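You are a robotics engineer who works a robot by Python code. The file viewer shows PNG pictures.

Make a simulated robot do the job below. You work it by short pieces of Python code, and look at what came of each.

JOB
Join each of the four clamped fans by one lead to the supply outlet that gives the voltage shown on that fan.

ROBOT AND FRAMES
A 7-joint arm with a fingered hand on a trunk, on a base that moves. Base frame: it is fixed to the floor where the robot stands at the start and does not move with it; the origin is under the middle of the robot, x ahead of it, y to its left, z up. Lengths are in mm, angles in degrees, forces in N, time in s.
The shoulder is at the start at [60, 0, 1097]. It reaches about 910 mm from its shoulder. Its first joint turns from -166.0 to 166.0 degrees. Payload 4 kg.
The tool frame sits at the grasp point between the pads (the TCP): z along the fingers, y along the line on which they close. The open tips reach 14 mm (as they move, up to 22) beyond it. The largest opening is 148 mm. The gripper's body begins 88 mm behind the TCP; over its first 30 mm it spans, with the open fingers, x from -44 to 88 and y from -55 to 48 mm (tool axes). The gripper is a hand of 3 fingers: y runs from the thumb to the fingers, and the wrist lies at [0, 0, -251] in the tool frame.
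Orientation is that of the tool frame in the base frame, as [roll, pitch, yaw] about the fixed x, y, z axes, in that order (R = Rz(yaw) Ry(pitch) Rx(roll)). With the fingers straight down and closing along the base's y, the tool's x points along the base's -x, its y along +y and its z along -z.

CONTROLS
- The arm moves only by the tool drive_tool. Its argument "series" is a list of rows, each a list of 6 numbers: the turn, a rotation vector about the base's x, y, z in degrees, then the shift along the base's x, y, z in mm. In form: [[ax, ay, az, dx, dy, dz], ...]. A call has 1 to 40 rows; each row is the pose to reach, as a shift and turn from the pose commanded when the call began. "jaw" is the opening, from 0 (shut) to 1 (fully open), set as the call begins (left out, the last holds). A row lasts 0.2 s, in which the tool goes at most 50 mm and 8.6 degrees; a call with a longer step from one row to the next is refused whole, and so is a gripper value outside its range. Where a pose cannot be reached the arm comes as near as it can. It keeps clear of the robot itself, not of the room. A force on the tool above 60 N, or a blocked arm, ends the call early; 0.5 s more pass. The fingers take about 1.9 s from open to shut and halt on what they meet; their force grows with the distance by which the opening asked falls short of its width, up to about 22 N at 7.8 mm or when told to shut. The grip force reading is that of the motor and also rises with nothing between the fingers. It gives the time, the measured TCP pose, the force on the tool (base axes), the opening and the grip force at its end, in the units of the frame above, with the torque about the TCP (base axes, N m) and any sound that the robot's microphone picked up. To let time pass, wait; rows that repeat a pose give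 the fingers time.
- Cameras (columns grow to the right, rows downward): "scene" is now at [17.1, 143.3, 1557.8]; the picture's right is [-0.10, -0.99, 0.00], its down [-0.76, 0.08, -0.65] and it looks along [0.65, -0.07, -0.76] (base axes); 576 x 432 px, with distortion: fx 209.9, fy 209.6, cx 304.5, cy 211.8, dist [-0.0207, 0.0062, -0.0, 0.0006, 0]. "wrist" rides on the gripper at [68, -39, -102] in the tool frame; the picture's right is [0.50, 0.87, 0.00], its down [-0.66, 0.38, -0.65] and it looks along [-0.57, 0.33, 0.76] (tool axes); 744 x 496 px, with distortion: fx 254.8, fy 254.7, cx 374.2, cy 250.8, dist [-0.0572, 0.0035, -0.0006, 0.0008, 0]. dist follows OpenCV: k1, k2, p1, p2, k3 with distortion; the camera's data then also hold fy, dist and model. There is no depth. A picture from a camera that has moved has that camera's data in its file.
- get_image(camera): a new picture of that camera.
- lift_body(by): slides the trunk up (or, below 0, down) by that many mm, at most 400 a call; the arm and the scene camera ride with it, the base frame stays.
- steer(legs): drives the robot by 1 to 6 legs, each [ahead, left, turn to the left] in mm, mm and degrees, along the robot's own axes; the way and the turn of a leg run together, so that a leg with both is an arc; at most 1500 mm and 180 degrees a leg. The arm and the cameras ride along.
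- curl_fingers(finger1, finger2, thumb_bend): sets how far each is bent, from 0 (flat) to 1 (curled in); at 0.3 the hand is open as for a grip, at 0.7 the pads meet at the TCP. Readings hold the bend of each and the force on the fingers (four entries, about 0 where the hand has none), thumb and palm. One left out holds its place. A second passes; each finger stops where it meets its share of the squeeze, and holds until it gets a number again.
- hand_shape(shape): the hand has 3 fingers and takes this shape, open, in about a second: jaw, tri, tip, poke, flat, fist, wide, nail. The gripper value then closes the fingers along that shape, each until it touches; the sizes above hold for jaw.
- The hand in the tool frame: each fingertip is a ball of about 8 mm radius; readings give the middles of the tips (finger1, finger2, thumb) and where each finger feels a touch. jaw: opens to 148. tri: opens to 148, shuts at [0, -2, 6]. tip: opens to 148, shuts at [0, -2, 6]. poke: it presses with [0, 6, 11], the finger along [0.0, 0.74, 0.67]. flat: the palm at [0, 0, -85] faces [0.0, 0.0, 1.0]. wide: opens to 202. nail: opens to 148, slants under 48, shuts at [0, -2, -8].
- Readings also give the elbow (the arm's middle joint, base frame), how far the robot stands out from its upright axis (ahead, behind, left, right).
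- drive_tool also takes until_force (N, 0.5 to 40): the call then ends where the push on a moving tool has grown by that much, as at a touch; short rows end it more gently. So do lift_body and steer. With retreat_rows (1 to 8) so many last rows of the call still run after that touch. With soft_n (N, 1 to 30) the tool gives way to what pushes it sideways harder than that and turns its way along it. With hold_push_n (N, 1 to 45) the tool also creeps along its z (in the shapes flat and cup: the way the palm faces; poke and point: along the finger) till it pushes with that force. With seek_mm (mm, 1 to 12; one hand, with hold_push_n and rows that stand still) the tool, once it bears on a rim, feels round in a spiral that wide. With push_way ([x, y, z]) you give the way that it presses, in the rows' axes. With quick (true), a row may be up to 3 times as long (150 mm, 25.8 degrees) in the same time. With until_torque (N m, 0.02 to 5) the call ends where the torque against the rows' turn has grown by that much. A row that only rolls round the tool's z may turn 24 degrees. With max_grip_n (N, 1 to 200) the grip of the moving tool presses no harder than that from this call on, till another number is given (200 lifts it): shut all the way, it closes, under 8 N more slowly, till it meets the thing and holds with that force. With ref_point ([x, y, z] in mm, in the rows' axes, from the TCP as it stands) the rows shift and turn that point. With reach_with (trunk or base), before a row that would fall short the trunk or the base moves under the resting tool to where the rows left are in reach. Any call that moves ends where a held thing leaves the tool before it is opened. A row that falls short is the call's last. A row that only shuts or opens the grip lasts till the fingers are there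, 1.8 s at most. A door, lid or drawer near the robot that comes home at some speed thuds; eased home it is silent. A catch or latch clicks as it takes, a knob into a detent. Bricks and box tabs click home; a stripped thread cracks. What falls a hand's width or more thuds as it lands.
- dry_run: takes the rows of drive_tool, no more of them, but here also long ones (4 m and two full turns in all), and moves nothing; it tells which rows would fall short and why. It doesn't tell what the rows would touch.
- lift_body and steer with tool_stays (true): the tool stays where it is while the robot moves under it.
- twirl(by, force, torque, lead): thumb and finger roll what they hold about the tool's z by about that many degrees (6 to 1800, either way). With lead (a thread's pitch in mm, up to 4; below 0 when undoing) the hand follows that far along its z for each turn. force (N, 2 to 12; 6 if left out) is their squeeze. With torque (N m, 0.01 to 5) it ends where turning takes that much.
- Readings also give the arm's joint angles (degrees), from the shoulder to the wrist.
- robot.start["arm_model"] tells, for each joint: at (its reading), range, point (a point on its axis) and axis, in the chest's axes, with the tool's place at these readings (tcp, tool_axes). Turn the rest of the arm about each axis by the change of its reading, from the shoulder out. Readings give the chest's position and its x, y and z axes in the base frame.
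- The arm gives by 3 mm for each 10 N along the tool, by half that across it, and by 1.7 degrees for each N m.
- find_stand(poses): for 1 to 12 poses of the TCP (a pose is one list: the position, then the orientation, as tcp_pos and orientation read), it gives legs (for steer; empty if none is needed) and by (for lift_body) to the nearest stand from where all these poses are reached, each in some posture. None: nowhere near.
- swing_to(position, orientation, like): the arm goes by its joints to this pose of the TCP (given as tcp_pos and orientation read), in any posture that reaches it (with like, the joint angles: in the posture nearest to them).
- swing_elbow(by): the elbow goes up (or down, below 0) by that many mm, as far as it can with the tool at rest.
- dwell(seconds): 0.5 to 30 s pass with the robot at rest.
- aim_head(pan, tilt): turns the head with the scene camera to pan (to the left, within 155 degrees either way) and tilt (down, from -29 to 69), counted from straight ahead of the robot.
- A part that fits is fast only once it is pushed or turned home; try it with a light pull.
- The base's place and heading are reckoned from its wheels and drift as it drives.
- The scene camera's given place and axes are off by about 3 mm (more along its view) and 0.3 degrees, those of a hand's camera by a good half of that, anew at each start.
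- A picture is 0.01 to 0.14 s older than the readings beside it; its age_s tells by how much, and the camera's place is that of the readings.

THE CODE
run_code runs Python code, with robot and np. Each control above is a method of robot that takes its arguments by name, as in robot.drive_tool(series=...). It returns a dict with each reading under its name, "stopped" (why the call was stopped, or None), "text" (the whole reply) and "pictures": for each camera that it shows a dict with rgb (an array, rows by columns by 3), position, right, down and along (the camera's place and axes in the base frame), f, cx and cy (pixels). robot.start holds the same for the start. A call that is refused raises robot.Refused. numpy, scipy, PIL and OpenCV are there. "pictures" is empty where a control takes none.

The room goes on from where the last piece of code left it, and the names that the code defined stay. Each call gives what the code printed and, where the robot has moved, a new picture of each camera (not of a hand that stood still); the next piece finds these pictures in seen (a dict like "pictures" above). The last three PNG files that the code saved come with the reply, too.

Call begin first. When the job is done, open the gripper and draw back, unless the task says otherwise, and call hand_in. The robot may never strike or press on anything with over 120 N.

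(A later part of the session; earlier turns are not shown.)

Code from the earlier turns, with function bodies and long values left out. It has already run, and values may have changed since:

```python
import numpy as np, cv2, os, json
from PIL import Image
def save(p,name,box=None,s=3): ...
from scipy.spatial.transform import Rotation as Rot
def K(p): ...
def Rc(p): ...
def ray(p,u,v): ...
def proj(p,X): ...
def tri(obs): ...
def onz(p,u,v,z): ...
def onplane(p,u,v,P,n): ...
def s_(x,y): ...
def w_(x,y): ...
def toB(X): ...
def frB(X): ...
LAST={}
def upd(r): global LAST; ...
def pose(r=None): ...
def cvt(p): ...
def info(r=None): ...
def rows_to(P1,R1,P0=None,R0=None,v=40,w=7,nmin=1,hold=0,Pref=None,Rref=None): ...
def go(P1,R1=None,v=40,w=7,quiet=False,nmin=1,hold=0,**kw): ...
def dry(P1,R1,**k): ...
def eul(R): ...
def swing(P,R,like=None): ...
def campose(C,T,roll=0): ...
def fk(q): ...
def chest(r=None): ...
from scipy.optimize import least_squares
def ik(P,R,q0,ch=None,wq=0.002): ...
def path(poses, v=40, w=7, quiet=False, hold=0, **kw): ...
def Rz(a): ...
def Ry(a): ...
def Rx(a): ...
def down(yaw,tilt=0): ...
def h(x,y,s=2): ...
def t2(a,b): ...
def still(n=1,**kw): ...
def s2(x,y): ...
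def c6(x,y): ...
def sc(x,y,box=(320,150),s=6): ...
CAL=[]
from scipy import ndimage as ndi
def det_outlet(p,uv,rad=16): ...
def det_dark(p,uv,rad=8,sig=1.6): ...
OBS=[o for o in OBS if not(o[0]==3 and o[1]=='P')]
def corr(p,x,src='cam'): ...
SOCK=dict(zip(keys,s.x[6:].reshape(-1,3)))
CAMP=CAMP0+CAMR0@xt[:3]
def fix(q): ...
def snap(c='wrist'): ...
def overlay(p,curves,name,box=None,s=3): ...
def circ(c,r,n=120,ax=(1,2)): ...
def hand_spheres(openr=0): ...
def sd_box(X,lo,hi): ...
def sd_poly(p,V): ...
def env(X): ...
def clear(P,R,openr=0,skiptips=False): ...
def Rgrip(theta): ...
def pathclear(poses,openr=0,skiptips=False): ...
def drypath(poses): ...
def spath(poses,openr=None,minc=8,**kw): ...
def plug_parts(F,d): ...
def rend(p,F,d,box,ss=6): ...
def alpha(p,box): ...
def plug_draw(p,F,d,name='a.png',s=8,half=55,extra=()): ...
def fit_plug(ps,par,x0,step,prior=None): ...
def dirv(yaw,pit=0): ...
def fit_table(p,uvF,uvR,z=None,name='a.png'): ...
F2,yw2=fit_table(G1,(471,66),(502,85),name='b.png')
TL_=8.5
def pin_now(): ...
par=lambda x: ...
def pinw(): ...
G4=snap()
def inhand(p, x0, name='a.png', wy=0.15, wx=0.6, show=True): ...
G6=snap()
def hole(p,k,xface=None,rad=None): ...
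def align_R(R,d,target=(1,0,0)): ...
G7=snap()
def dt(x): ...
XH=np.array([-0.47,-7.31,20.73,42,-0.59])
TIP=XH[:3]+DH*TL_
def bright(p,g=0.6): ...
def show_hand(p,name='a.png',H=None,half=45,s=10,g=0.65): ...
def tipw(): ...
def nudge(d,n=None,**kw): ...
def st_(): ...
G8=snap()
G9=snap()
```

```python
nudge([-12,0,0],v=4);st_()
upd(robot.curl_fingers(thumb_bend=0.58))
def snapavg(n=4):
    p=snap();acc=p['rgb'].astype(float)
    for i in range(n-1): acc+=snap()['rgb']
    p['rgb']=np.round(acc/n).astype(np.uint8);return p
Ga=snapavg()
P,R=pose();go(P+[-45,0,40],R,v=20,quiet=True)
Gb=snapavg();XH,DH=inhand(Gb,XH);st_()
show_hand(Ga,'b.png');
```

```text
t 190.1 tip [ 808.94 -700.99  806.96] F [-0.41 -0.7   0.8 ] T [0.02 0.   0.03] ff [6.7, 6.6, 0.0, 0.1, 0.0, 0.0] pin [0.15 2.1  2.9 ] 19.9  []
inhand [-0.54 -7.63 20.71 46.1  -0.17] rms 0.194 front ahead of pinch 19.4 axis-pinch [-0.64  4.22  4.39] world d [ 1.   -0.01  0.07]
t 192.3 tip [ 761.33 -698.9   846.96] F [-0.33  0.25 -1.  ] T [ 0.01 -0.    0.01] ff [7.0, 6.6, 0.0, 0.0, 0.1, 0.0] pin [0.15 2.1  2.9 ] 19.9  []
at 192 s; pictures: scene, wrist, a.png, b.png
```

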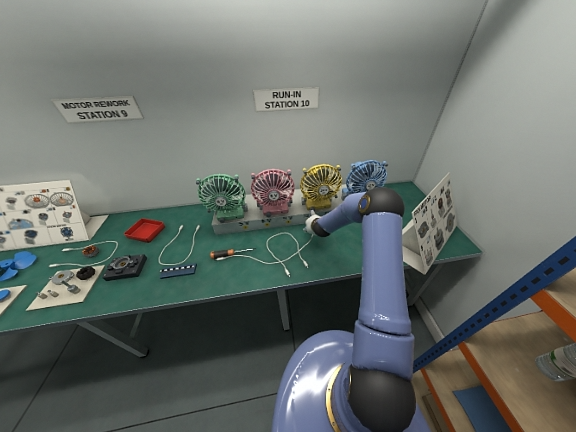

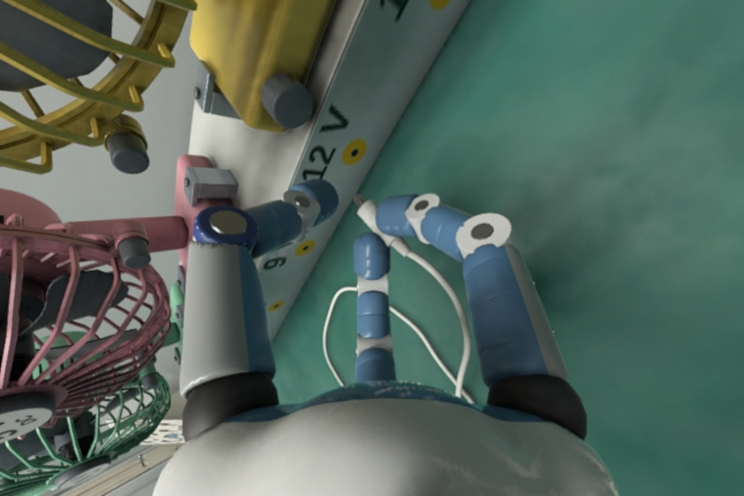

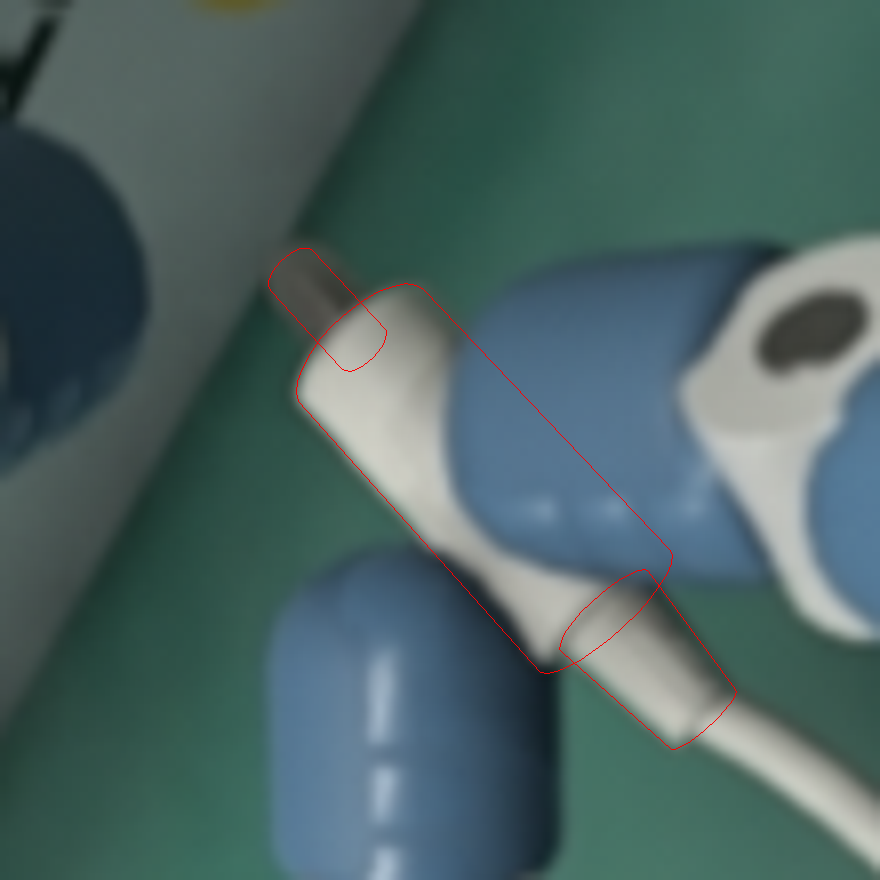

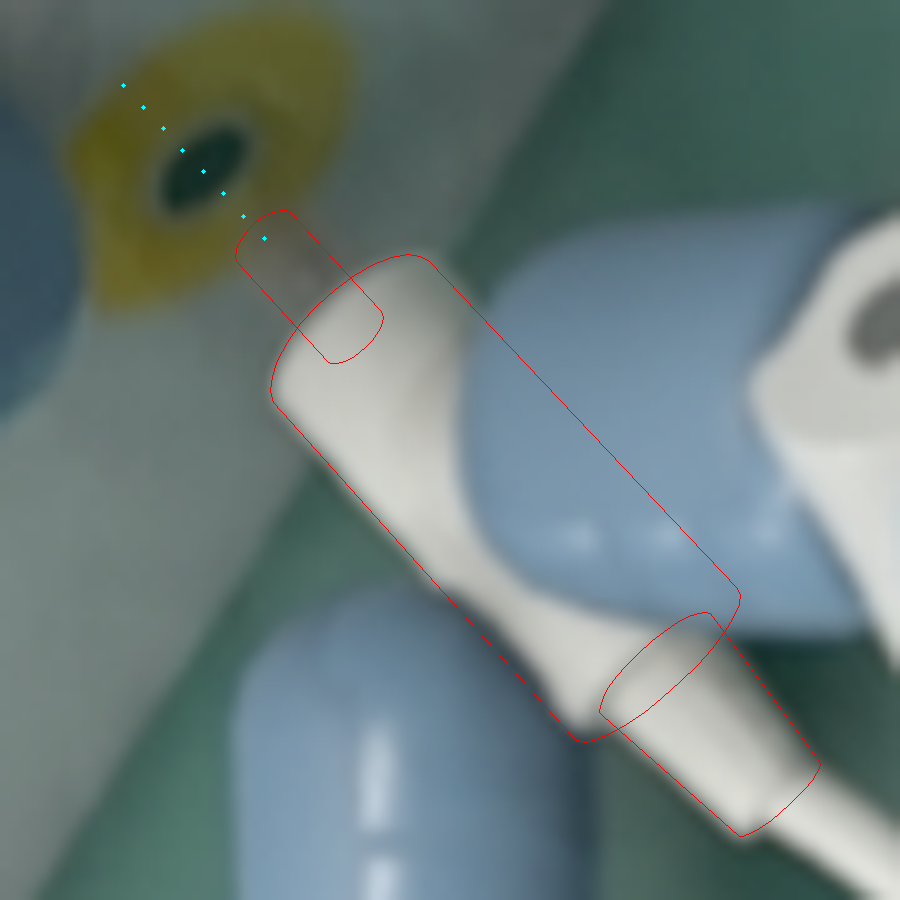

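```python
def rectify(p,C,half=18,s=10):
    g=(np.arange(2*half*s)+.5)/s-half;YY,ZZ=np.meshgrid(-g,-g)
    X=np.c_[np.full(YY.size,C[0]),C[1]+YY.ravel(),C[2]+ZZ.ravel()];uv=proj(p,X).reshape(*YY.shape,2).astype(np.float32)
    return cv2.remap(p['rgb'],uv[...,0],uv[...,1],cv2.INTER_CUBIC)
def ring_fit(p,C,rad=None):
    im=cv2.GaussianBlur(p['rgb'].astype(np.float32),(0,0),0.6);yl=(im[...,0]-im[...,2])/(im.mean(2)+5);bl=(im[...,2]-im[...,1])/(im.mean(2)+5);gn=(im[...,1]-im[...,0])/(im.mean(2)+5)
    C=np.array(C,float)
    for it in range(3):
        pts=[];rs=np.arange(5,16,.1)
        for a in np.radians(np.arange(0,360,6)):
            X=C+np.outer(rs,[0,np.cos(a),np.sin(a)]);uv=proj(p,X)
            y=ndi.map_coordinates(yl,uv.T[::-1],order=1);b=ndi.map_coordinates(bl,uv.T[::-1],order=1);g=ndi.map_coordinates(gn,uv.T[::-1],order=1)
            i=y.argmax()
            if y[i]<.4 or y[-1]>0 or b[i:].max()>0.05 or g[-8:].mean()<0.05: continue
            th=(np.percentile(y[y>.3],60)+y[-8:].mean())/2;j=i+np.argmax(y[i:]<th);pts.append(X[j,1:])
        pts=np.array(pts)
        if len(pts)<8: return None
        s=least_squares(lambda x:np.linalg.norm(pts-x[:2],axis=1)-(rad or x[2]),[C[1],C[2],11],loss='soft_l1',f_scale=.3);C[1:]=s.x[:2]
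    return C,len(pts),(rad or s.x[2]),np.std(s.fun)
C0=np.array([814,-702.5,808])
for p in(G6,Gb,Ga): print(ring_fit(p,C0),hole(p,'12',814))
RAD=ring_fit(Ga,C0)[2]
X0=np.array([-0.47,-7.31,20.73,42,-0.59]);T0=X0[:3]+dt(X0)*TL_
for p in(G7,G8,G9):
    c=ring_fit(p,C0,RAD);t=p['tcp']+p['R']@T0;print(c,t,onplane(p,*proj(p,t),C0,[1,0,0])-c[0])
Image.fromarray(np.hstack([rectify(bright(p),ring_fit(p,C0,RAD)[0],s=12) for p in(Ga,G8,G9)])).save('a.png')
```

```text
(array([ 814.  , -701.74,  809.07]), 60, np.float64(10.961311492818718), np.float64(0.07758812703595726)) [ 814.   -701.56  808.72]
(array([ 814.  , -700.2 ,  808.77]), 60, np.float64(10.922197448029298), np.float64(0.0708419515823838)) [ 814.   -700.03  808.33]
(array([ 814.  , -702.37,  810.13]), 41, np.float64(10.984526378311918), np.float64(0.1383293195151987)) None
(array([ 814.  , -703.46,  807.95]), 35, np.float64(10.984526378311918), np.float64(0.15565234877117498)) [ 808.21 -701.38  807.36] [ 0.    6.89 -8.43]
(array([ 814.  , -701.48,  808.66]), 28, np.float64(10.984526378311918), np.float64(0.10506274412229102)) [ 813.91 -700.83  807.96] [ 0.    0.73 -0.82]
(array([ 814.  , -702.84,  811.71]), 27, np.float64(10.984526378311918), np.float64(0.40747636076326227)) [ 818.13 -700.76  807.76] [ 0.   -1.35  1.71]
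at 192 s; pictures: a.png
```

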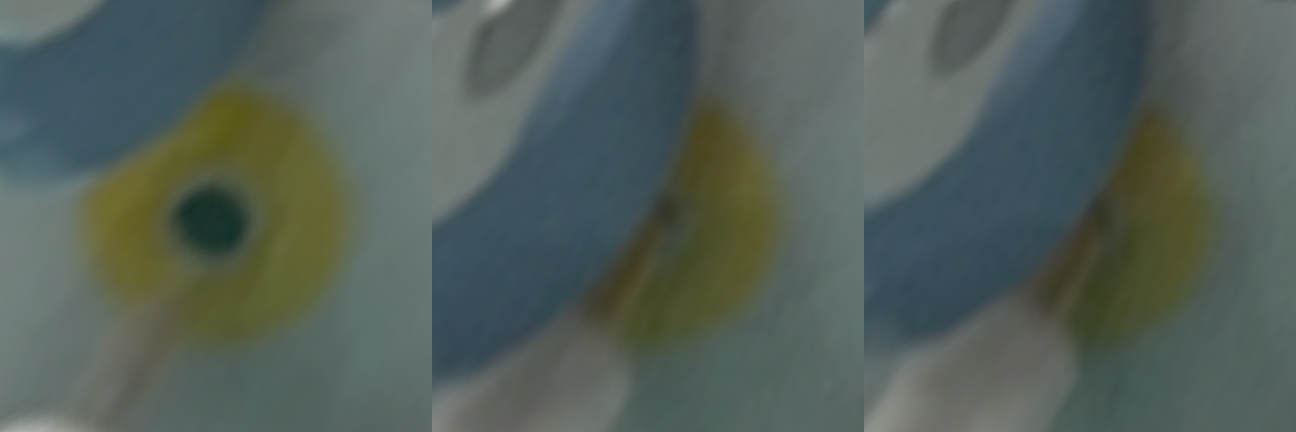

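```python
OUT=['5','6','9','12','18','24'];FAN=list('GPYB')
def boxpts(g):
    o={k:np.array([0,-g[0]*i,0]) for i,k in enumerate(OUT)};o.update({k:np.array([g[1],g[2]-g[4]*i,g[3]]) for i,k in enumerate(FAN)});return o
def f(x):
    g=x[:5];T=x[5:8];Rb=Rz(x[8]);B=boxpts(g);o=[];pv=x[9:].reshape(-1,6)
    cs=[corr(p,v) for p,v in zip(CAL,pv)]
    for i,k,d in OBS: o.append((proj(cs[i],T+Rb@B[k])-d)/0.15)
    return np.r_[np.concatenate(o),(pv[:,:3]/0.6).ravel(),(pv[:,3:]/0.12).ravel()]
s=least_squares(f,np.r_[110,15,30,61,224,SOCK['5'],0,np.zeros(6*len(CAL))])
print(s.x[:9],np.sqrt(np.mean(s.fun[:2*len(OBS)]**2))*.15);print(s.x[9:].reshape(-1,6))
GEO=s.x[:5];BP=boxpts(GEO);BOX={'T':s.x[5:8],'yaw':s.x[8]}
def setbox(T,yaw):
    global SOCK
    BOX['T']=np.array(T);BOX['yaw']=yaw;SOCK={k:BOX['T']+Rz(yaw)@v for k,v in BP.items()}
setbox(BOX['T'],BOX['yaw']);print(SOCK)
def locate(p,key,verbose=True,fans=True,skip=(),srot=0.12):
    obs=[]
    for k,X in SOCK.items():
        if k in skip: continue
        v=X-p['position']
        if v@p['along']<30 or np.linalg.norm(v)>330 or (v@p['along'])/np.linalg.norm(v)<0.52: continue
        uv=proj(p,X)
        if not(8<uv[0]<736 and 8<uv[1]<488): continue
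        if k.isdigit():
            r=ring_fit(p,X,11.0)
            if r and r[1]>=20 and r[3]<0.45 and np.linalg.norm(r[0]-X)<6: obs.append((k,proj(p,r[0]),0.15 if r[1]>50 else 0.35))
        elif fans:
            d=det_dark(p,uv,6,max(1.5,254*1.7/np.linalg.norm(v)))
            if d is not None and np.linalg.norm(d-uv)<5: obs.append((k,d,0.3))
    X0=SOCK[key]
    def f(x):
        Rr=Rot.from_rotvec(np.radians(x[3:])).as_matrix()
        return np.r_[np.concatenate([(proj(p,X0+x[:3]+Rr@(SOCK[k]-X0))-d)/sg for k,d,sg in obs]),x[:3]/2.0,x[3:]/srot]
    s=least_squares(f,np.zeros(6),loss='soft_l1',f_scale=1.5)
    cov=np.linalg.inv(s.jac.T@s.jac)
    if verbose: print(' seen',[o[0] for o in obs],'H',X0+s.x[:3],'sd',np.sqrt(np.diag(cov))[:3],'res',s.fun[:2*len(obs)])
    return X0+s.x[:3]
for p in(G6,Gb,G7,G8,G9,Ga):
    H=locate(p,'12');print('   tip-hole',p['tcp']+p['R']@T0-H)
```

```text
[ 110.1    15.01   32.66   61.42  225.31  816.95 -372.28  809.49   -0.23] 0.06148936786591265
[[ 0.65  0.08  0.08 -0.04 -0.01  0.06]
 [-0.65 -0.24 -0.3  -0.08  0.11  0.01]
 [ 0.18  0.44 -0.48 -0.01 -0.01 -0.07]
 [ 0.87  0.04 -0.14 -0.04 -0.05 -0.08]
 [ 0.   -0.72  0.39 -0.1   0.09 -0.1 ]
 [-0.15 -0.18  0.34 -0.06 -0.04  0.11]
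 [-0.18 -0.26 -0.03  0.01 -0.03 -0.03]]
{'5': array([ 816.95, -372.28,  809.49]), '6': array([ 816.5 , -482.38,  809.49]), '9': array([ 816.05, -592.48,  809.49]), '12': array([ 815.61, -702.58,  809.49]), '18': array([ 815.16, -812.68,  809.49]), '24': array([ 814.71, -922.78,  809.49]), 'G': array([ 832.09, -339.68,  870.91]), 'P': array([ 831.17, -564.98,  870.91]), 'Y': array([ 830.26, -790.28,  870.91]), 'B': array([  829.35, -1015.59,   870.91])}
 seen ['9', '12'] H [ 813.55 -701.96  809.5 ] sd [0.42 0.27 0.39] res [ 0.14 -0.04 -0.12 -0.02]
   tip-hole [-59.49  -2.15  35.85]
 seen ['9', '12'] H [ 814.41 -700.    808.3 ] sd [0.38 0.25 0.41] res [-0.2  -0.03  0.14 -0.04]
   tip-hole [-53.08   1.1   38.66]
 seen ['9', '12'] H [ 813.69 -703.9   808.35] sd [0.34 0.4  0.41] res [ 0.09 -0.   -0.27 -0.01]
   tip-hole [-5.48  2.53 -0.99]
 seen ['9', '12'] H [ 813.18 -702.44  809.86] sd [0.34 0.41 0.42] res [ 0.29  0.07 -0.53 -0.2 ]
   tip-hole [ 0.73  1.61 -1.9 ]
 seen ['9', '12'] H [ 815.1  -702.1   809.91] sd [0.32 0.4  0.42] res [-0.2  -0.15  0.35  0.21]
   tip-hole [ 3.03  1.34 -2.15]
 seen ['9', '12'] H [ 814.97 -701.79  808.96] sd [0.35 0.41 0.41] res [ 0.16  0.11 -0.27 -0.23]
   tip-hole [-6.    0.89 -2.05]
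at 192 s; pictures: none, as the robot has not moved
```

```python
def settip(depth=-1.2):
    global TIP,DH
    DH=dt(XH);t=XH[:3]+DH*TL_;v=t-CAMP;TIP=t+v/np.linalg.norm(v)*depth
def servo(key,gap=3.0,off=(0,0),tol=0.35,n=5,fans=True):
    global PIC,ERR
    for i in range(n):
        PIC=snapavg(2);H=locate(PIC,key,verbose=False,fans=fans);ERR=PIC['tcp']+PIC['R']@TIP-H
        e=np.array([-gap,off[0],off[1]])-ERR;print('  tip-hole',ERR)
        if np.linalg.norm(e[1:])<tol and abs(e[0])<1.5: return True
        if i<n-1: nudge(e,v=4)
    return False
settip()
upd(robot.curl_fingers(thumb_bend=0.635))
Ri=align_R(Rgrip(48),DH,dirv(BOX['yaw']))
go(np.array([814.5,-701.5,809.3])-[8,0,0]-Ri@TIP,Ri,v=15)
servo('12',4);show_hand(PIC);
```

```text
t 194.4 stop None P [ 781.21 -701.76  820.6 ] x [-0.01 -1.   -0.  ] y [-0.72  0.01 -0.7 ] z [ 0.7  -0.   -0.72]
  F [ 0.37 -0.16  0.  ] T [ 0.    0.   -0.01] w 10.1 gf 6.8 ff [7.1, 6.6, 0.1, 0.0, 0.1, 0.0] tips [[10.1, 2.1, 3.8], [-9.8, 2.1, 2.0], [0.0, -21.7, 6.9]]
  q [11.5, 63.1, 13.4, 80.5, 36.7, -8.8, 131.9] elbow [ 377.97 -728.29 1230.1 ] base [   9.27 -676.15] 0.2 chest z 1109.1 [('touch', [[5.0, 4.2, 6.9], [-4.7, 4.6, 8.3], None])]
  tip-hole [-5.57  0.13  0.44]
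  tip-hole [-4.58 -1.16  0.16]
  tip-hole [-4.18  0.01 -0.02]
at 196 s; pictures: scene, wrist, a.png
```

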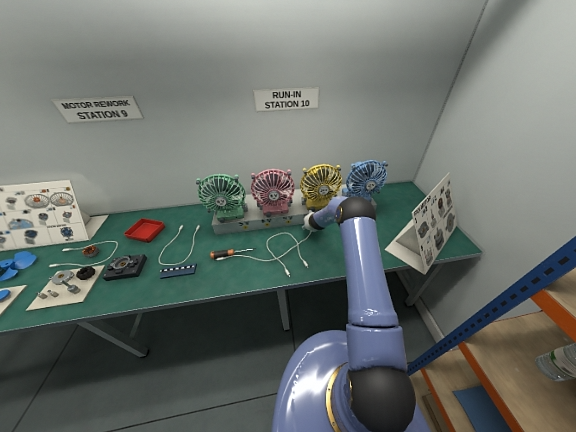

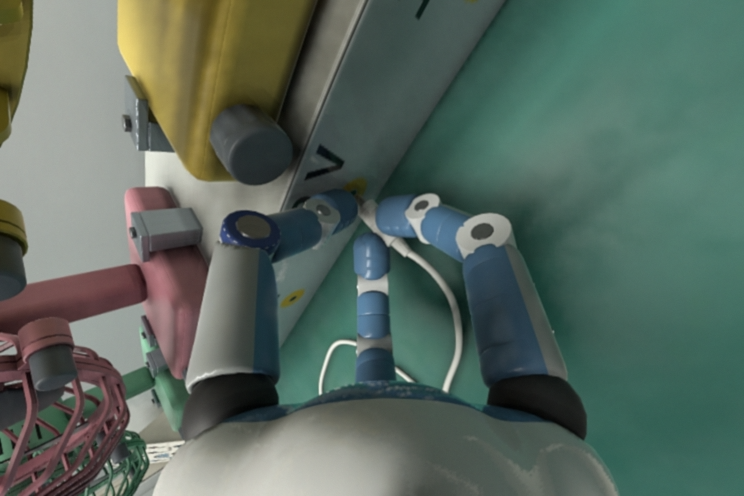

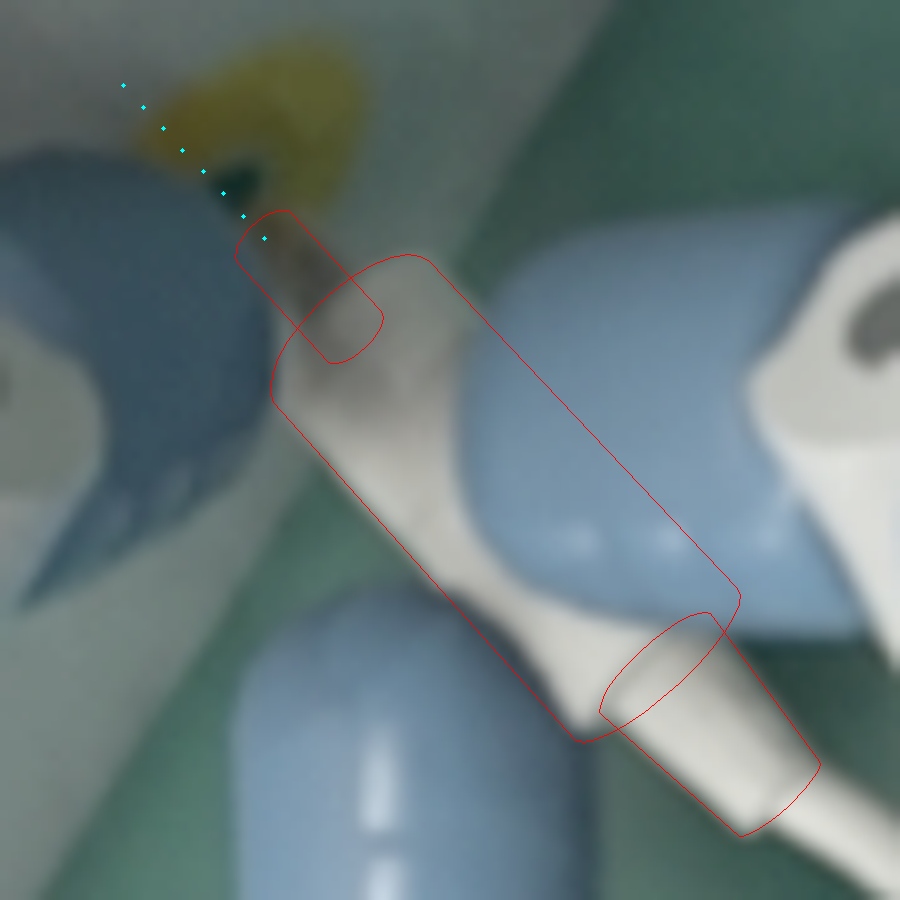

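```python
upd(robot.curl_fingers(thumb_bend=0.67));st_();print(LAST['fingertips'])
def look(key,**k):
    global PIC,ERR
    PIC=snapavg(2);H=locate(PIC,key,verbose=False,**k);ERR=PIC['tcp']+PIC['R']@TIP-H;print('  tip-hole',ERR)
nudge([4,0,0],n=8,until_force=2.5);upd(robot.dwell(seconds=.5));st_();look('12')
nudge([3,0,0],n=6,until_force=2.5);upd(robot.dwell(seconds=.5));st_();look('12')
show_hand(PIC);
```

```text
t 196.4 tip [ 809.12 -702.29  809.37] F [-0.18 -0.11  0.04] T [-0.01  0.   -0.01] ff [7.2, 6.7, 0.1, 0.0, 0.4, 0.0] pin [0.15 2.1  2.9 ] 19.9  []
[[10.1, 2.1, 3.8], [-9.8, 2.1, 2.0], [-0.4, -14.1, 5.8]]
t 198.9 tip [ 813.93 -701.41  808.72] F [-1.44  0.06 -0.89] T [0.01 0.04 0.01] ff [7.5, 7.8, 0.1, 0.0, 0.0, 0.1] pin [-0.25  2.3   3.55] 20.7  []
  tip-hole [ 1.01  1.25 -1.29]
t 200.9 tip [ 816.4  -702.74  809.52] F [-3.47  0.24 -1.29] T [ 0.02  0.06 -0.02] ff [8.1, 8.2, 0.0, 0.1, 0.0, 0.0] pin [-0.4   2.35  3.35] 21.0  []
  tip-hole [ 3.28  1.11 -2.  ]
at 201 s; pictures: scene, wrist, a.png
```

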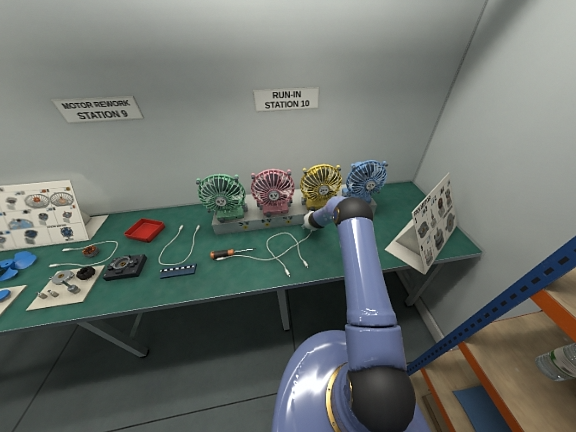

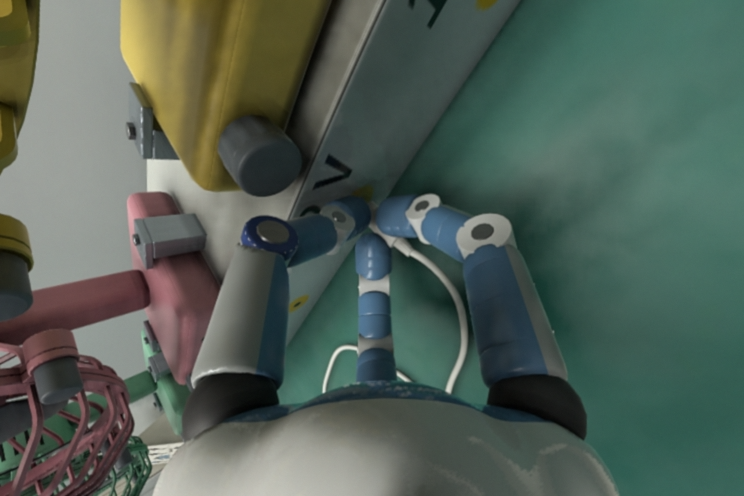

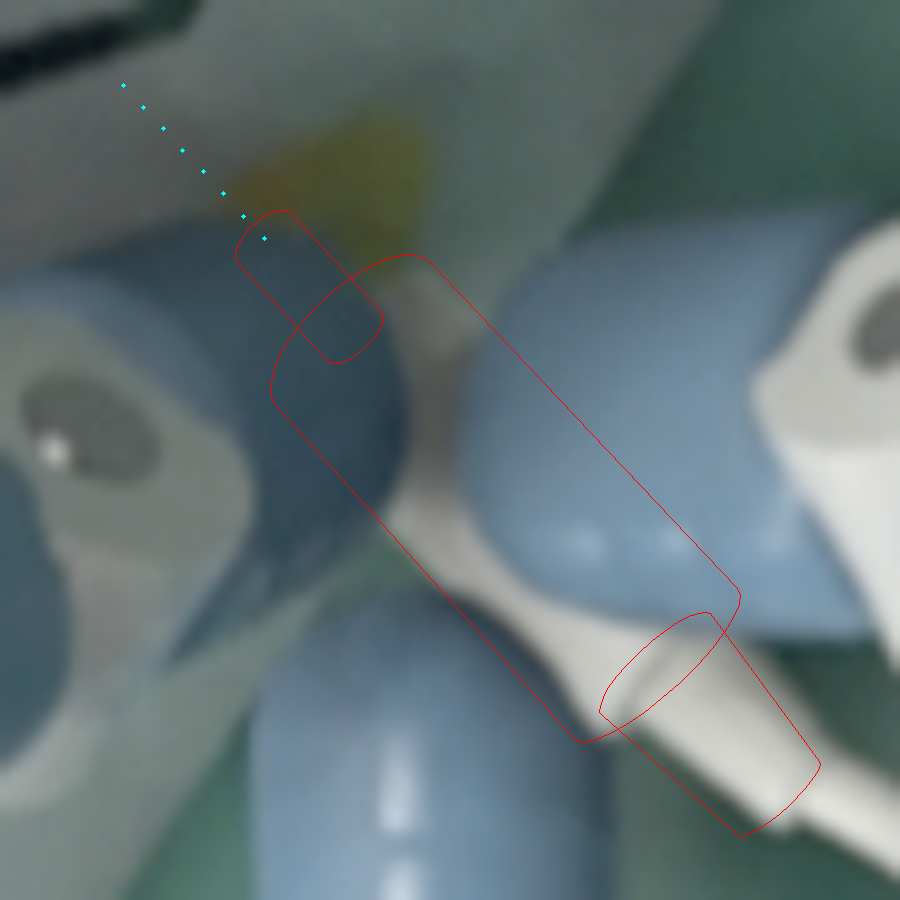

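```python
for d in([0,0,-1],[0,0,-1],[0,1,0],[0,-2,0]):
    nudge(d,n=2);upd(robot.dwell(seconds=.6));print(d,end=' ');st_()
look('12');show_hand(PIC);
```

```text
[0, 0, -1] t 202.1 tip [ 817.15 -703.05  808.57] F [-3.23 -0.19 -0.5 ] T [-0.    0.02  0.02] ff [8.1, 7.7, 0.0, 0.0, 0.1, 0.0] pin [-0.4   2.35  3.35] 21.0  []
[0, 0, -1] t 203.2 tip [ 817.19 -702.96  808.67] F [-3.79 -0.08 -0.76] T [ 0.04  0.05 -0.02] ff [8.1, 7.6, 0.0, 0.0, 0.1, 0.0] pin [-0.4   2.35  3.35] 21.0  []
[0, 1, 0] t 204.3 tip [ 816.7  -702.32  807.47] F [-1.54 -0.2   0.56] T [-0.01 -0.03 -0.01] ff [6.9, 6.8, 0.1, 0.0, 0.4, 0.1] pin [-0.4   2.35  3.35] 21.0  []
[0, -2, 0] t 205.4 tip [ 816.79 -702.36  807.37] F [-2.55  0.33  0.31] T [ 0.01  0.01 -0.02] ff [7.1, 7.0, 0.1, 0.0, 0.5, 0.0] pin [-0.4   2.35  3.35] 21.0  []
  tip-hole [ 3.    0.82 -2.89]
at 205 s; pictures: scene, wrist, a.png
```

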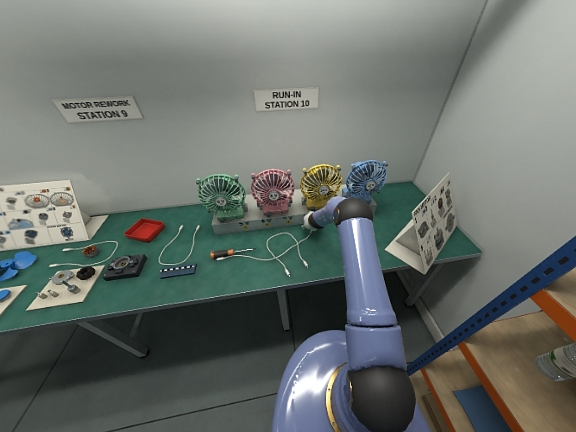

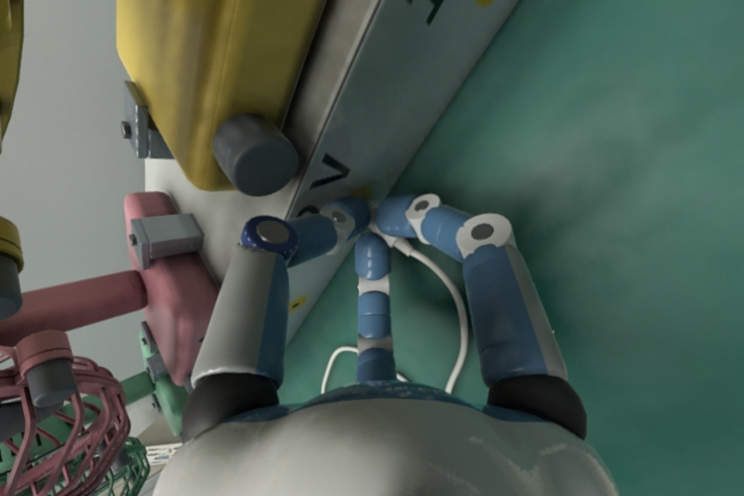

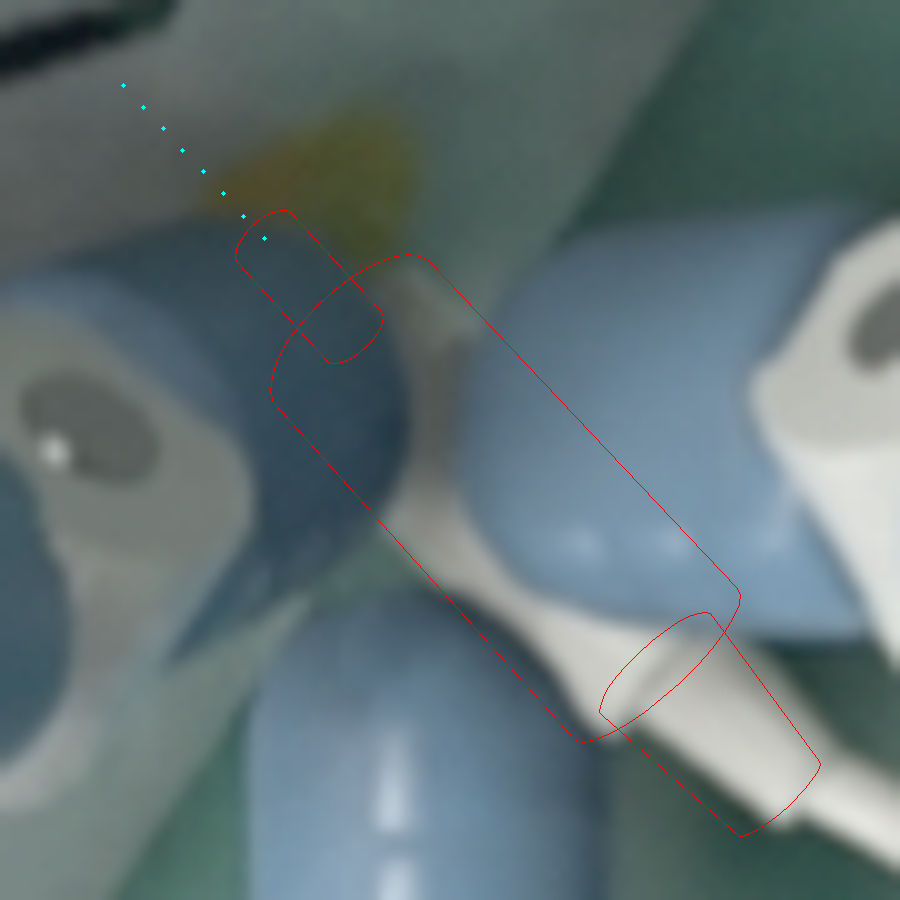

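```python
for d in([-1.5,0,0],[-1.5,0,0],[-1.5,0,0]):
    nudge(d,n=2);upd(robot.dwell(seconds=.6));print(d,end=' ');st_()
upd(robot.curl_fingers(thumb_bend=0.64));st_()
look('12');show_hand(PIC,g=.5);
```

```text
[-1.5, 0, 0] t 206.7 tip [ 816.58 -702.54  807.37] F [-0.79  0.29 -0.14] T [ 0.   -0.02 -0.02] ff [7.2, 6.9, 0.0, 0.1, 0.5, 0.0] pin [-0.4   2.35  3.35] 21.0  []
[-1.5, 0, 0] t 207.7 tip [ 814.69 -703.17  808.07] F [0.82 0.52 0.16] T [ 0.01 -0.03  0.  ] ff [6.8, 6.8, 0.1, 0.0, 0.7, 0.0] pin [-0.15  1.75  3.3 ] 19.9  []
[-1.5, 0, 0] t 209.0 tip [ 813.88 -703.01  807.27] F [-0.16 -0.03 -0.04] T [-0.02 -0.01 -0.03] ff [7.2, 7.0, 0.0, 0.0, 0.4, 0.0] pin [-0.35  2.2   3.75] 19.5  []
t 209.8 tip [ 813.97 -703.04  807.37] F [0.2  0.14 0.18] T [-0.02  0.01  0.01] ff [6.9, 6.9, 0.0, 0.1, 0.1, 0.0] pin [0.  1.5 3.4] 20.2  []
  tip-hole [-0.87 -0.58 -2.35]
at 210 s; pictures: scene, wrist, a.png
```

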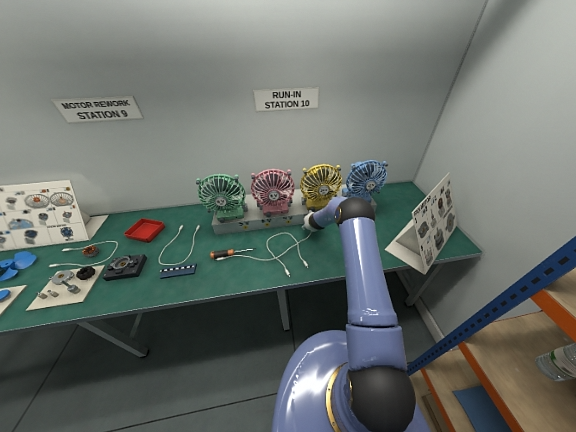

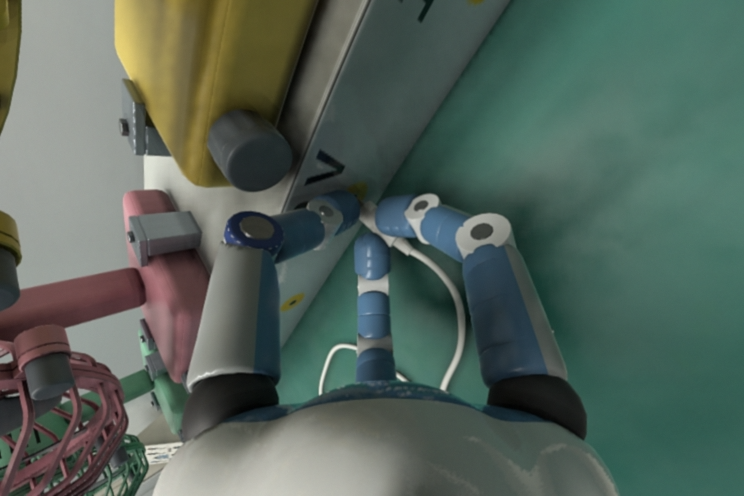

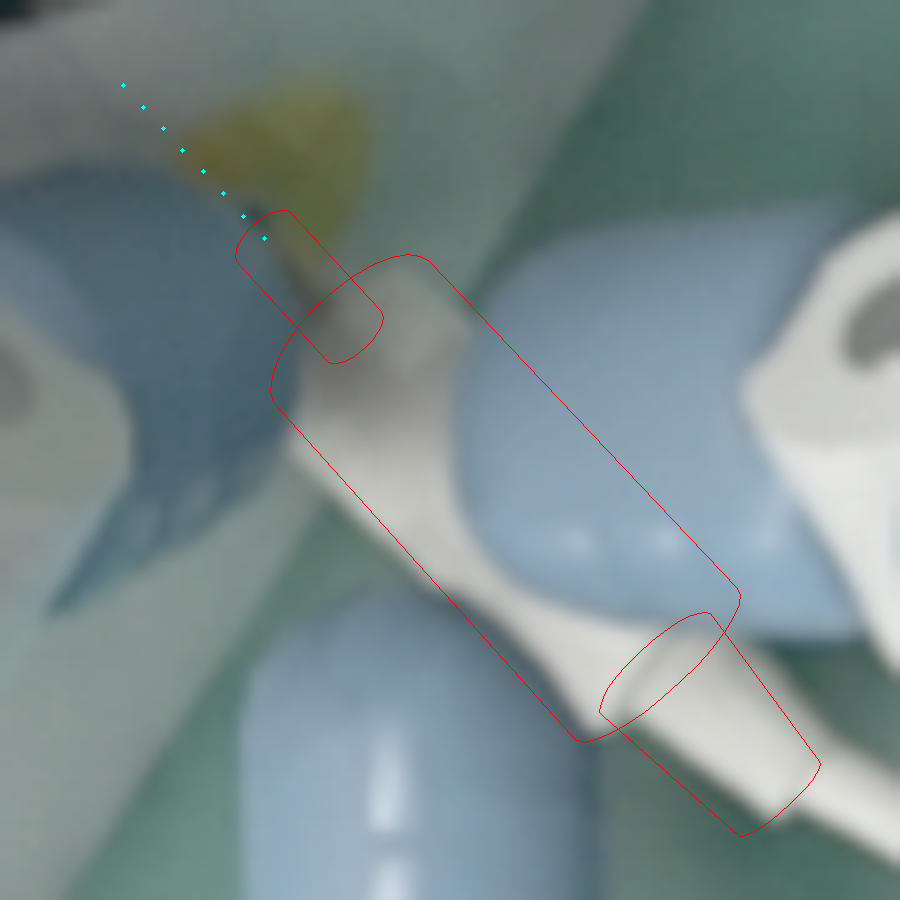

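```python
upd(robot.curl_fingers(thumb_bend=0.68))
for i in range(5):
    nudge([1.8,0,0],n=2);upd(robot.dwell(seconds=.5));st_()
    if toB(LAST['mean force'])[0]<-6: break
look('12');show_hand(PIC,g=.5);print(LAST['text'][-900:])
```

```text
t 212.2 tip [ 814.25 -702.43  807.57] F [-1.23 -0.33 -0.85] T [-0.02  0.01  0.01] ff [7.6, 7.5, 0.0, 0.0, 0.6, 0.0] pin [-0.2   2.9   2.95] 20.4  []
t 213.6 tip [ 817.32 -703.63  807.17] F [-2.71 -0.28  0.25] T [ 0.02  0.03 -0.01] ff [7.7, 8.1, 0.0, 0.0, 2.3, 0.1] pin [-0.2   2.9   2.95] 20.4  []
t 214.9 tip [ 816.85 -703.85  807.52] F [-3.18 -0.04  0.79] T [0.03 0.01 0.  ] ff [7.4, 7.5, 0.0, 0.0, 2.4, 0.1] pin [-0.5  3.8  2.7] 20.4  []
t 216.2 tip [ 818.03 -702.2   807.32] F [-4.71 -0.27  1.73] T [ 0.01 -0.01  0.01] ff [8.1, 7.9, 0.1, 0.0, 3.1, 0.0] pin [-0.5  3.8  2.7] 20.4  []
t 217.4 tip [ 818.93 -702.61  807.37] F [-8.53 -0.36  1.82] T [-0.02  0.02 -0.01] ff [9.0, 8.7, 0.0, 0.0, 2.7, 0.0] pin [0.45 4.9  2.7 ] 18.9  []
  tip-hole [ 5.49  0.1  -3.23]
time_s: 217.4
tcp_pos: [1003.3, -335.7, 816.1]
orientation: [-136.1, 0.1, -67.4]
wrist_force: [-7.7, -3.6, 0.6]
mean force: [-7.7, -3.68, 1.82]
wrist_torque: [-0.03, 0.01, -0.01]
grip_width: 0.6
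grip_force: 10.4
shape: fingers
bend: [0.7, 0.7, 0.68]
finger forces: [9.0, 8.7, 0.0, 0.0, 2.7, 0.0]
fingertips: [[9.9, 4.4, 2.6], [-9.0, 5.4, 2.8], [0.0, -8.1, 4.1]]
touch: [[4.5, 5.8, 9.1], [-5.1, 6.6, 9.2], [-0.1, -5.5, 10.1]]
joint angles: [9.4, 64.7, 10.6, 76.7, 39.1, -6.2, 131.5]
elbow: [634.9, -510.8, 1221.7]
trunk travel left (down, up): [-545.0, 45.0]
robot x, y, heading: [273.8, -618.3, 23.3]
stands out: [803.0, 310.0, 324.0, 291.0]
chest position: [271.1, -618.1, 1109.4]
chest axes: [[0.9192, 0.3938, 0.0007], [-0.3938, 0.9192, 0.0], [-0.0006, -0.0003, 1.0]]
head pan, tilt: [-10.0, 41.9]
at 217 s; pictures: scene, wrist, a.png
```

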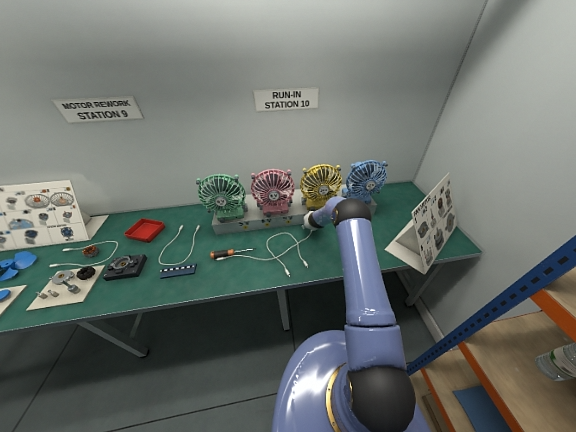

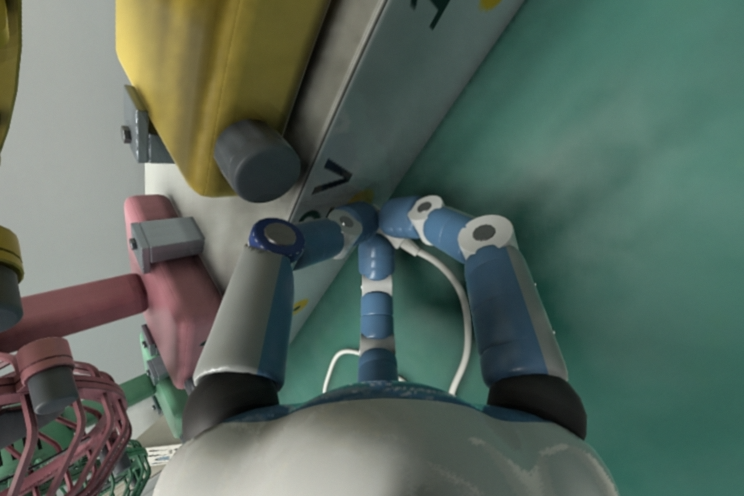

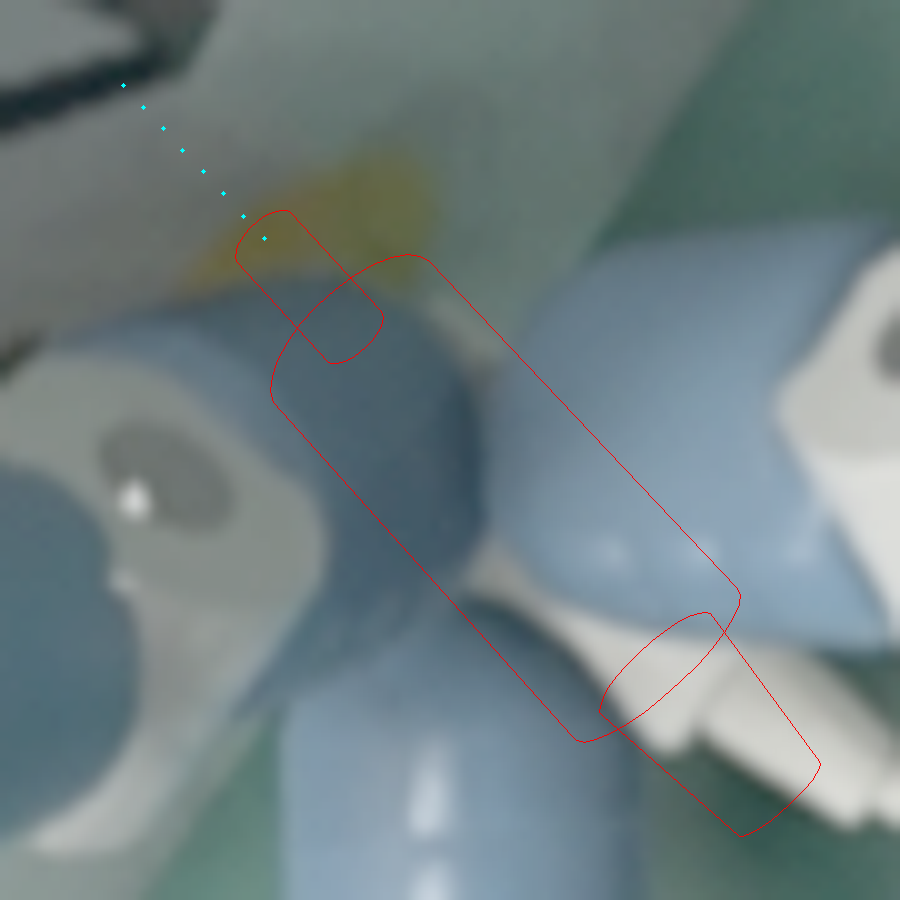

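```python
nudge([-12,0,0],v=3);st_()
upd(robot.curl_fingers(thumb_bend=0.6))
P,R=pose()
go([720,-720,812],Rgrip(45),v=10,w=2,quiet=True);st_()
Gc=snapavg(3);show_hand(Gc);
plug_draw(G4,F2,dirv(yw2),'b.png',s=12,half=38);
```

```text
t 218.4 tip [ 809.66 -704.12  806.92] F [ 0.43 -0.51 -0.2 ] T [ 0.01 -0.03 -0.01] ff [7.3, 7.1, 0.0, 0.0, 2.5, 0.0] pin [0.05 3.7  2.75] 20.9  []
t 221.2 tip [ 748.01 -719.34  805.51] F [-0.38  0.38 -0.3 ] T [ 0.02  0.05 -0.03] ff [7.2, 7.0, 0.0, 0.0, 0.1, 0.0] pin [0.85 2.3  1.95] 19.3  []
at 221 s; pictures: scene, wrist, a.png, b.png
```

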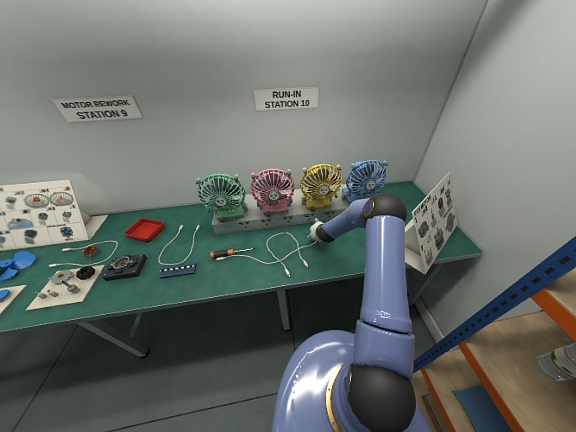

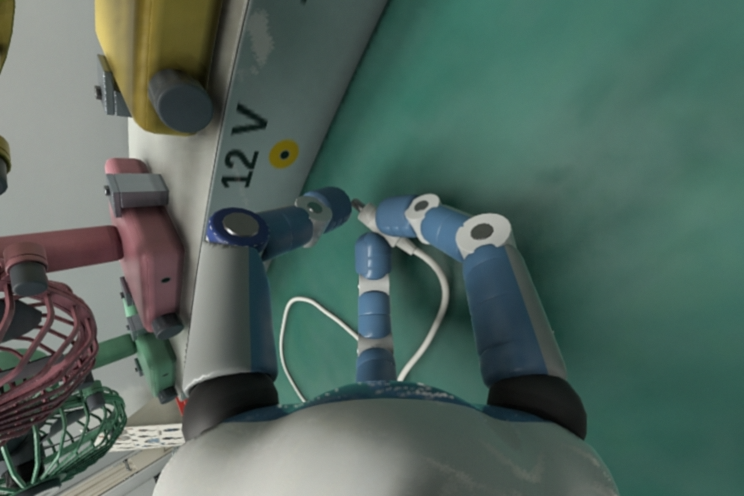

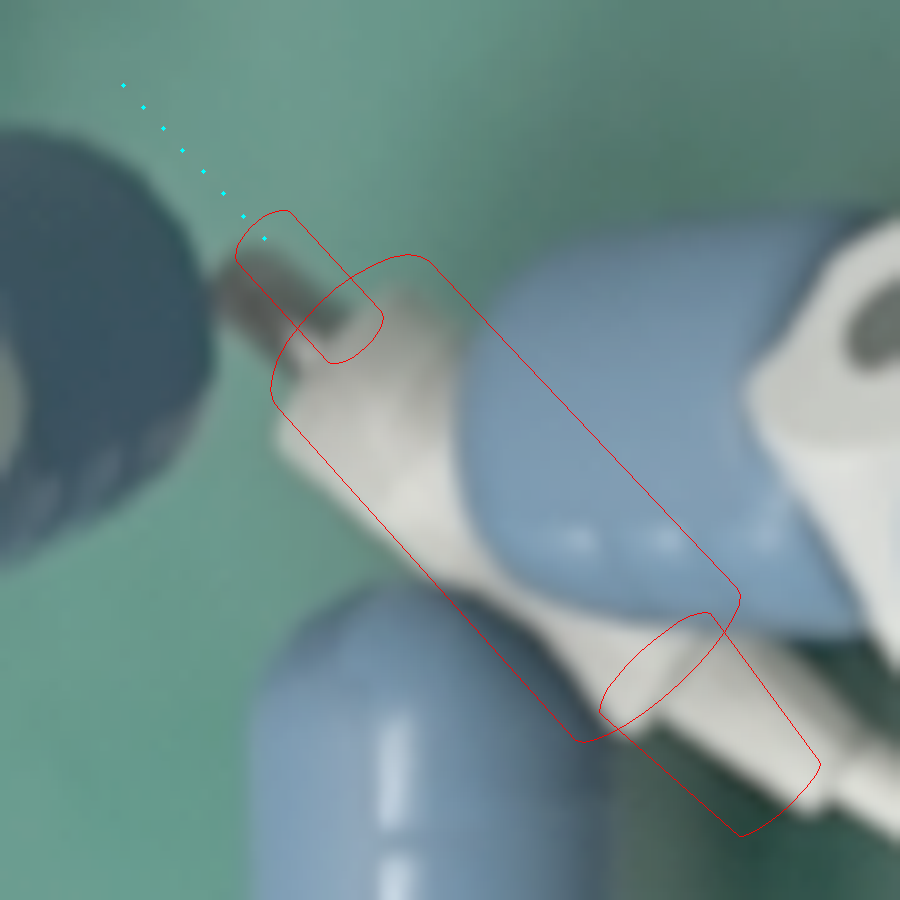

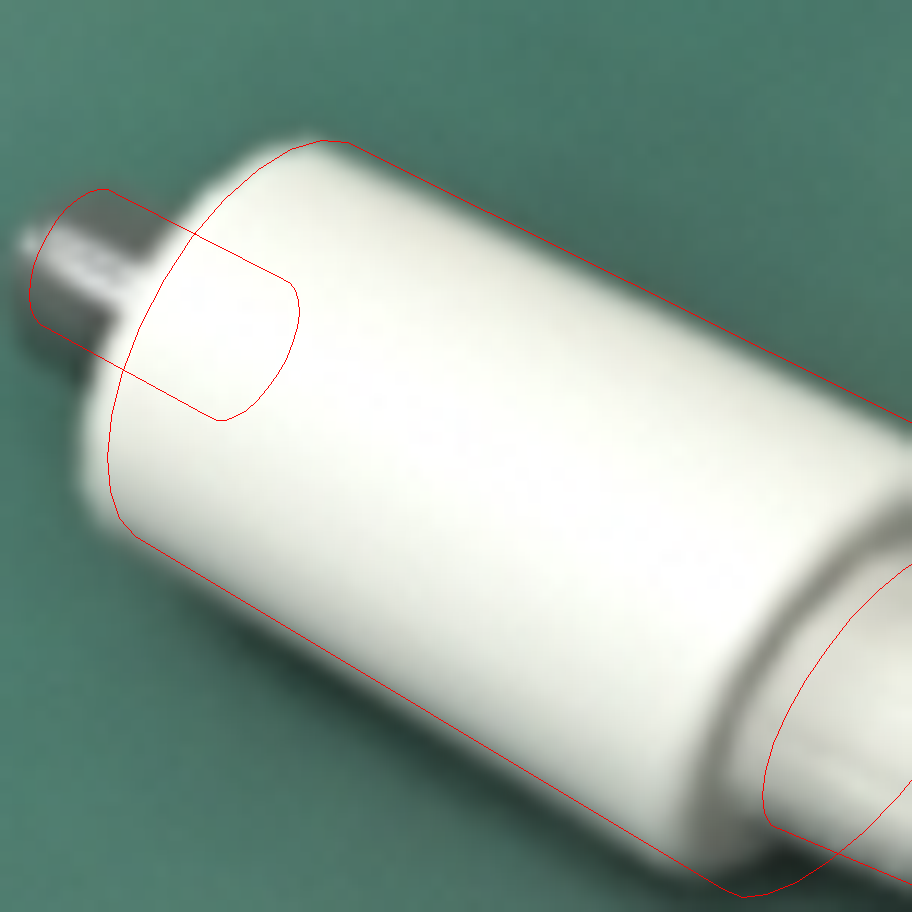

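```python
TR_=2.75;TL_=8.5;ZT=780.
P,R=pose()
go(P+[-25,-10,-9],R,v=6,quiet=True)
nudge([0,0,-14],n=14,until_force=3);info()
upd(robot.curl_fingers(finger1=0.63,finger2=0.63));
nudge([-10,0,30],v=8)
upd(robot.curl_fingers(finger1=0.6,finger2=0.6,thumb_bend=0.55))
P,R=pose();go(P,Rgrip(60),w=4,quiet=True)
G1=snapavg(2);save(G1,'a.png',(250,120,500,320),5)
```

```text
t 225.2 stop stopped in row 10: the force on the tool changed by as much as was asked; the commanded pose now lies on the row's line, as far along as the tool got P [ 694.92 -728.45  796.8 ] x [-0. -1.  0.] y [-0.71  0.   -0.7 ] z [ 0.7  -0.   -0.71]
  F [0.21 0.24 2.3 ] T [-0.02  0.01 -0.01] w 12.1 gf 7.4 ff [7.6, 7.1, 0.0, 0.0, 0.0, 0.0] tips [[10.7, 1.1, 2.1], [-8.7, 0.9, 2.4], [0.1, -25.2, 4.8]]
  q [29.1, 61.8, 28.5, 101.6, 19.6, -24.9, 134.5] elbow [ 344.88 -809.19 1238.9 ] base [   9.27 -676.15] 0.2 chest z 1107.6 [('touch', [[4.9, 2.2, 7.4], [-4.9, 2.9, 7.4], None])]
at 230 s; pictures: scene, wrist, a.png
```

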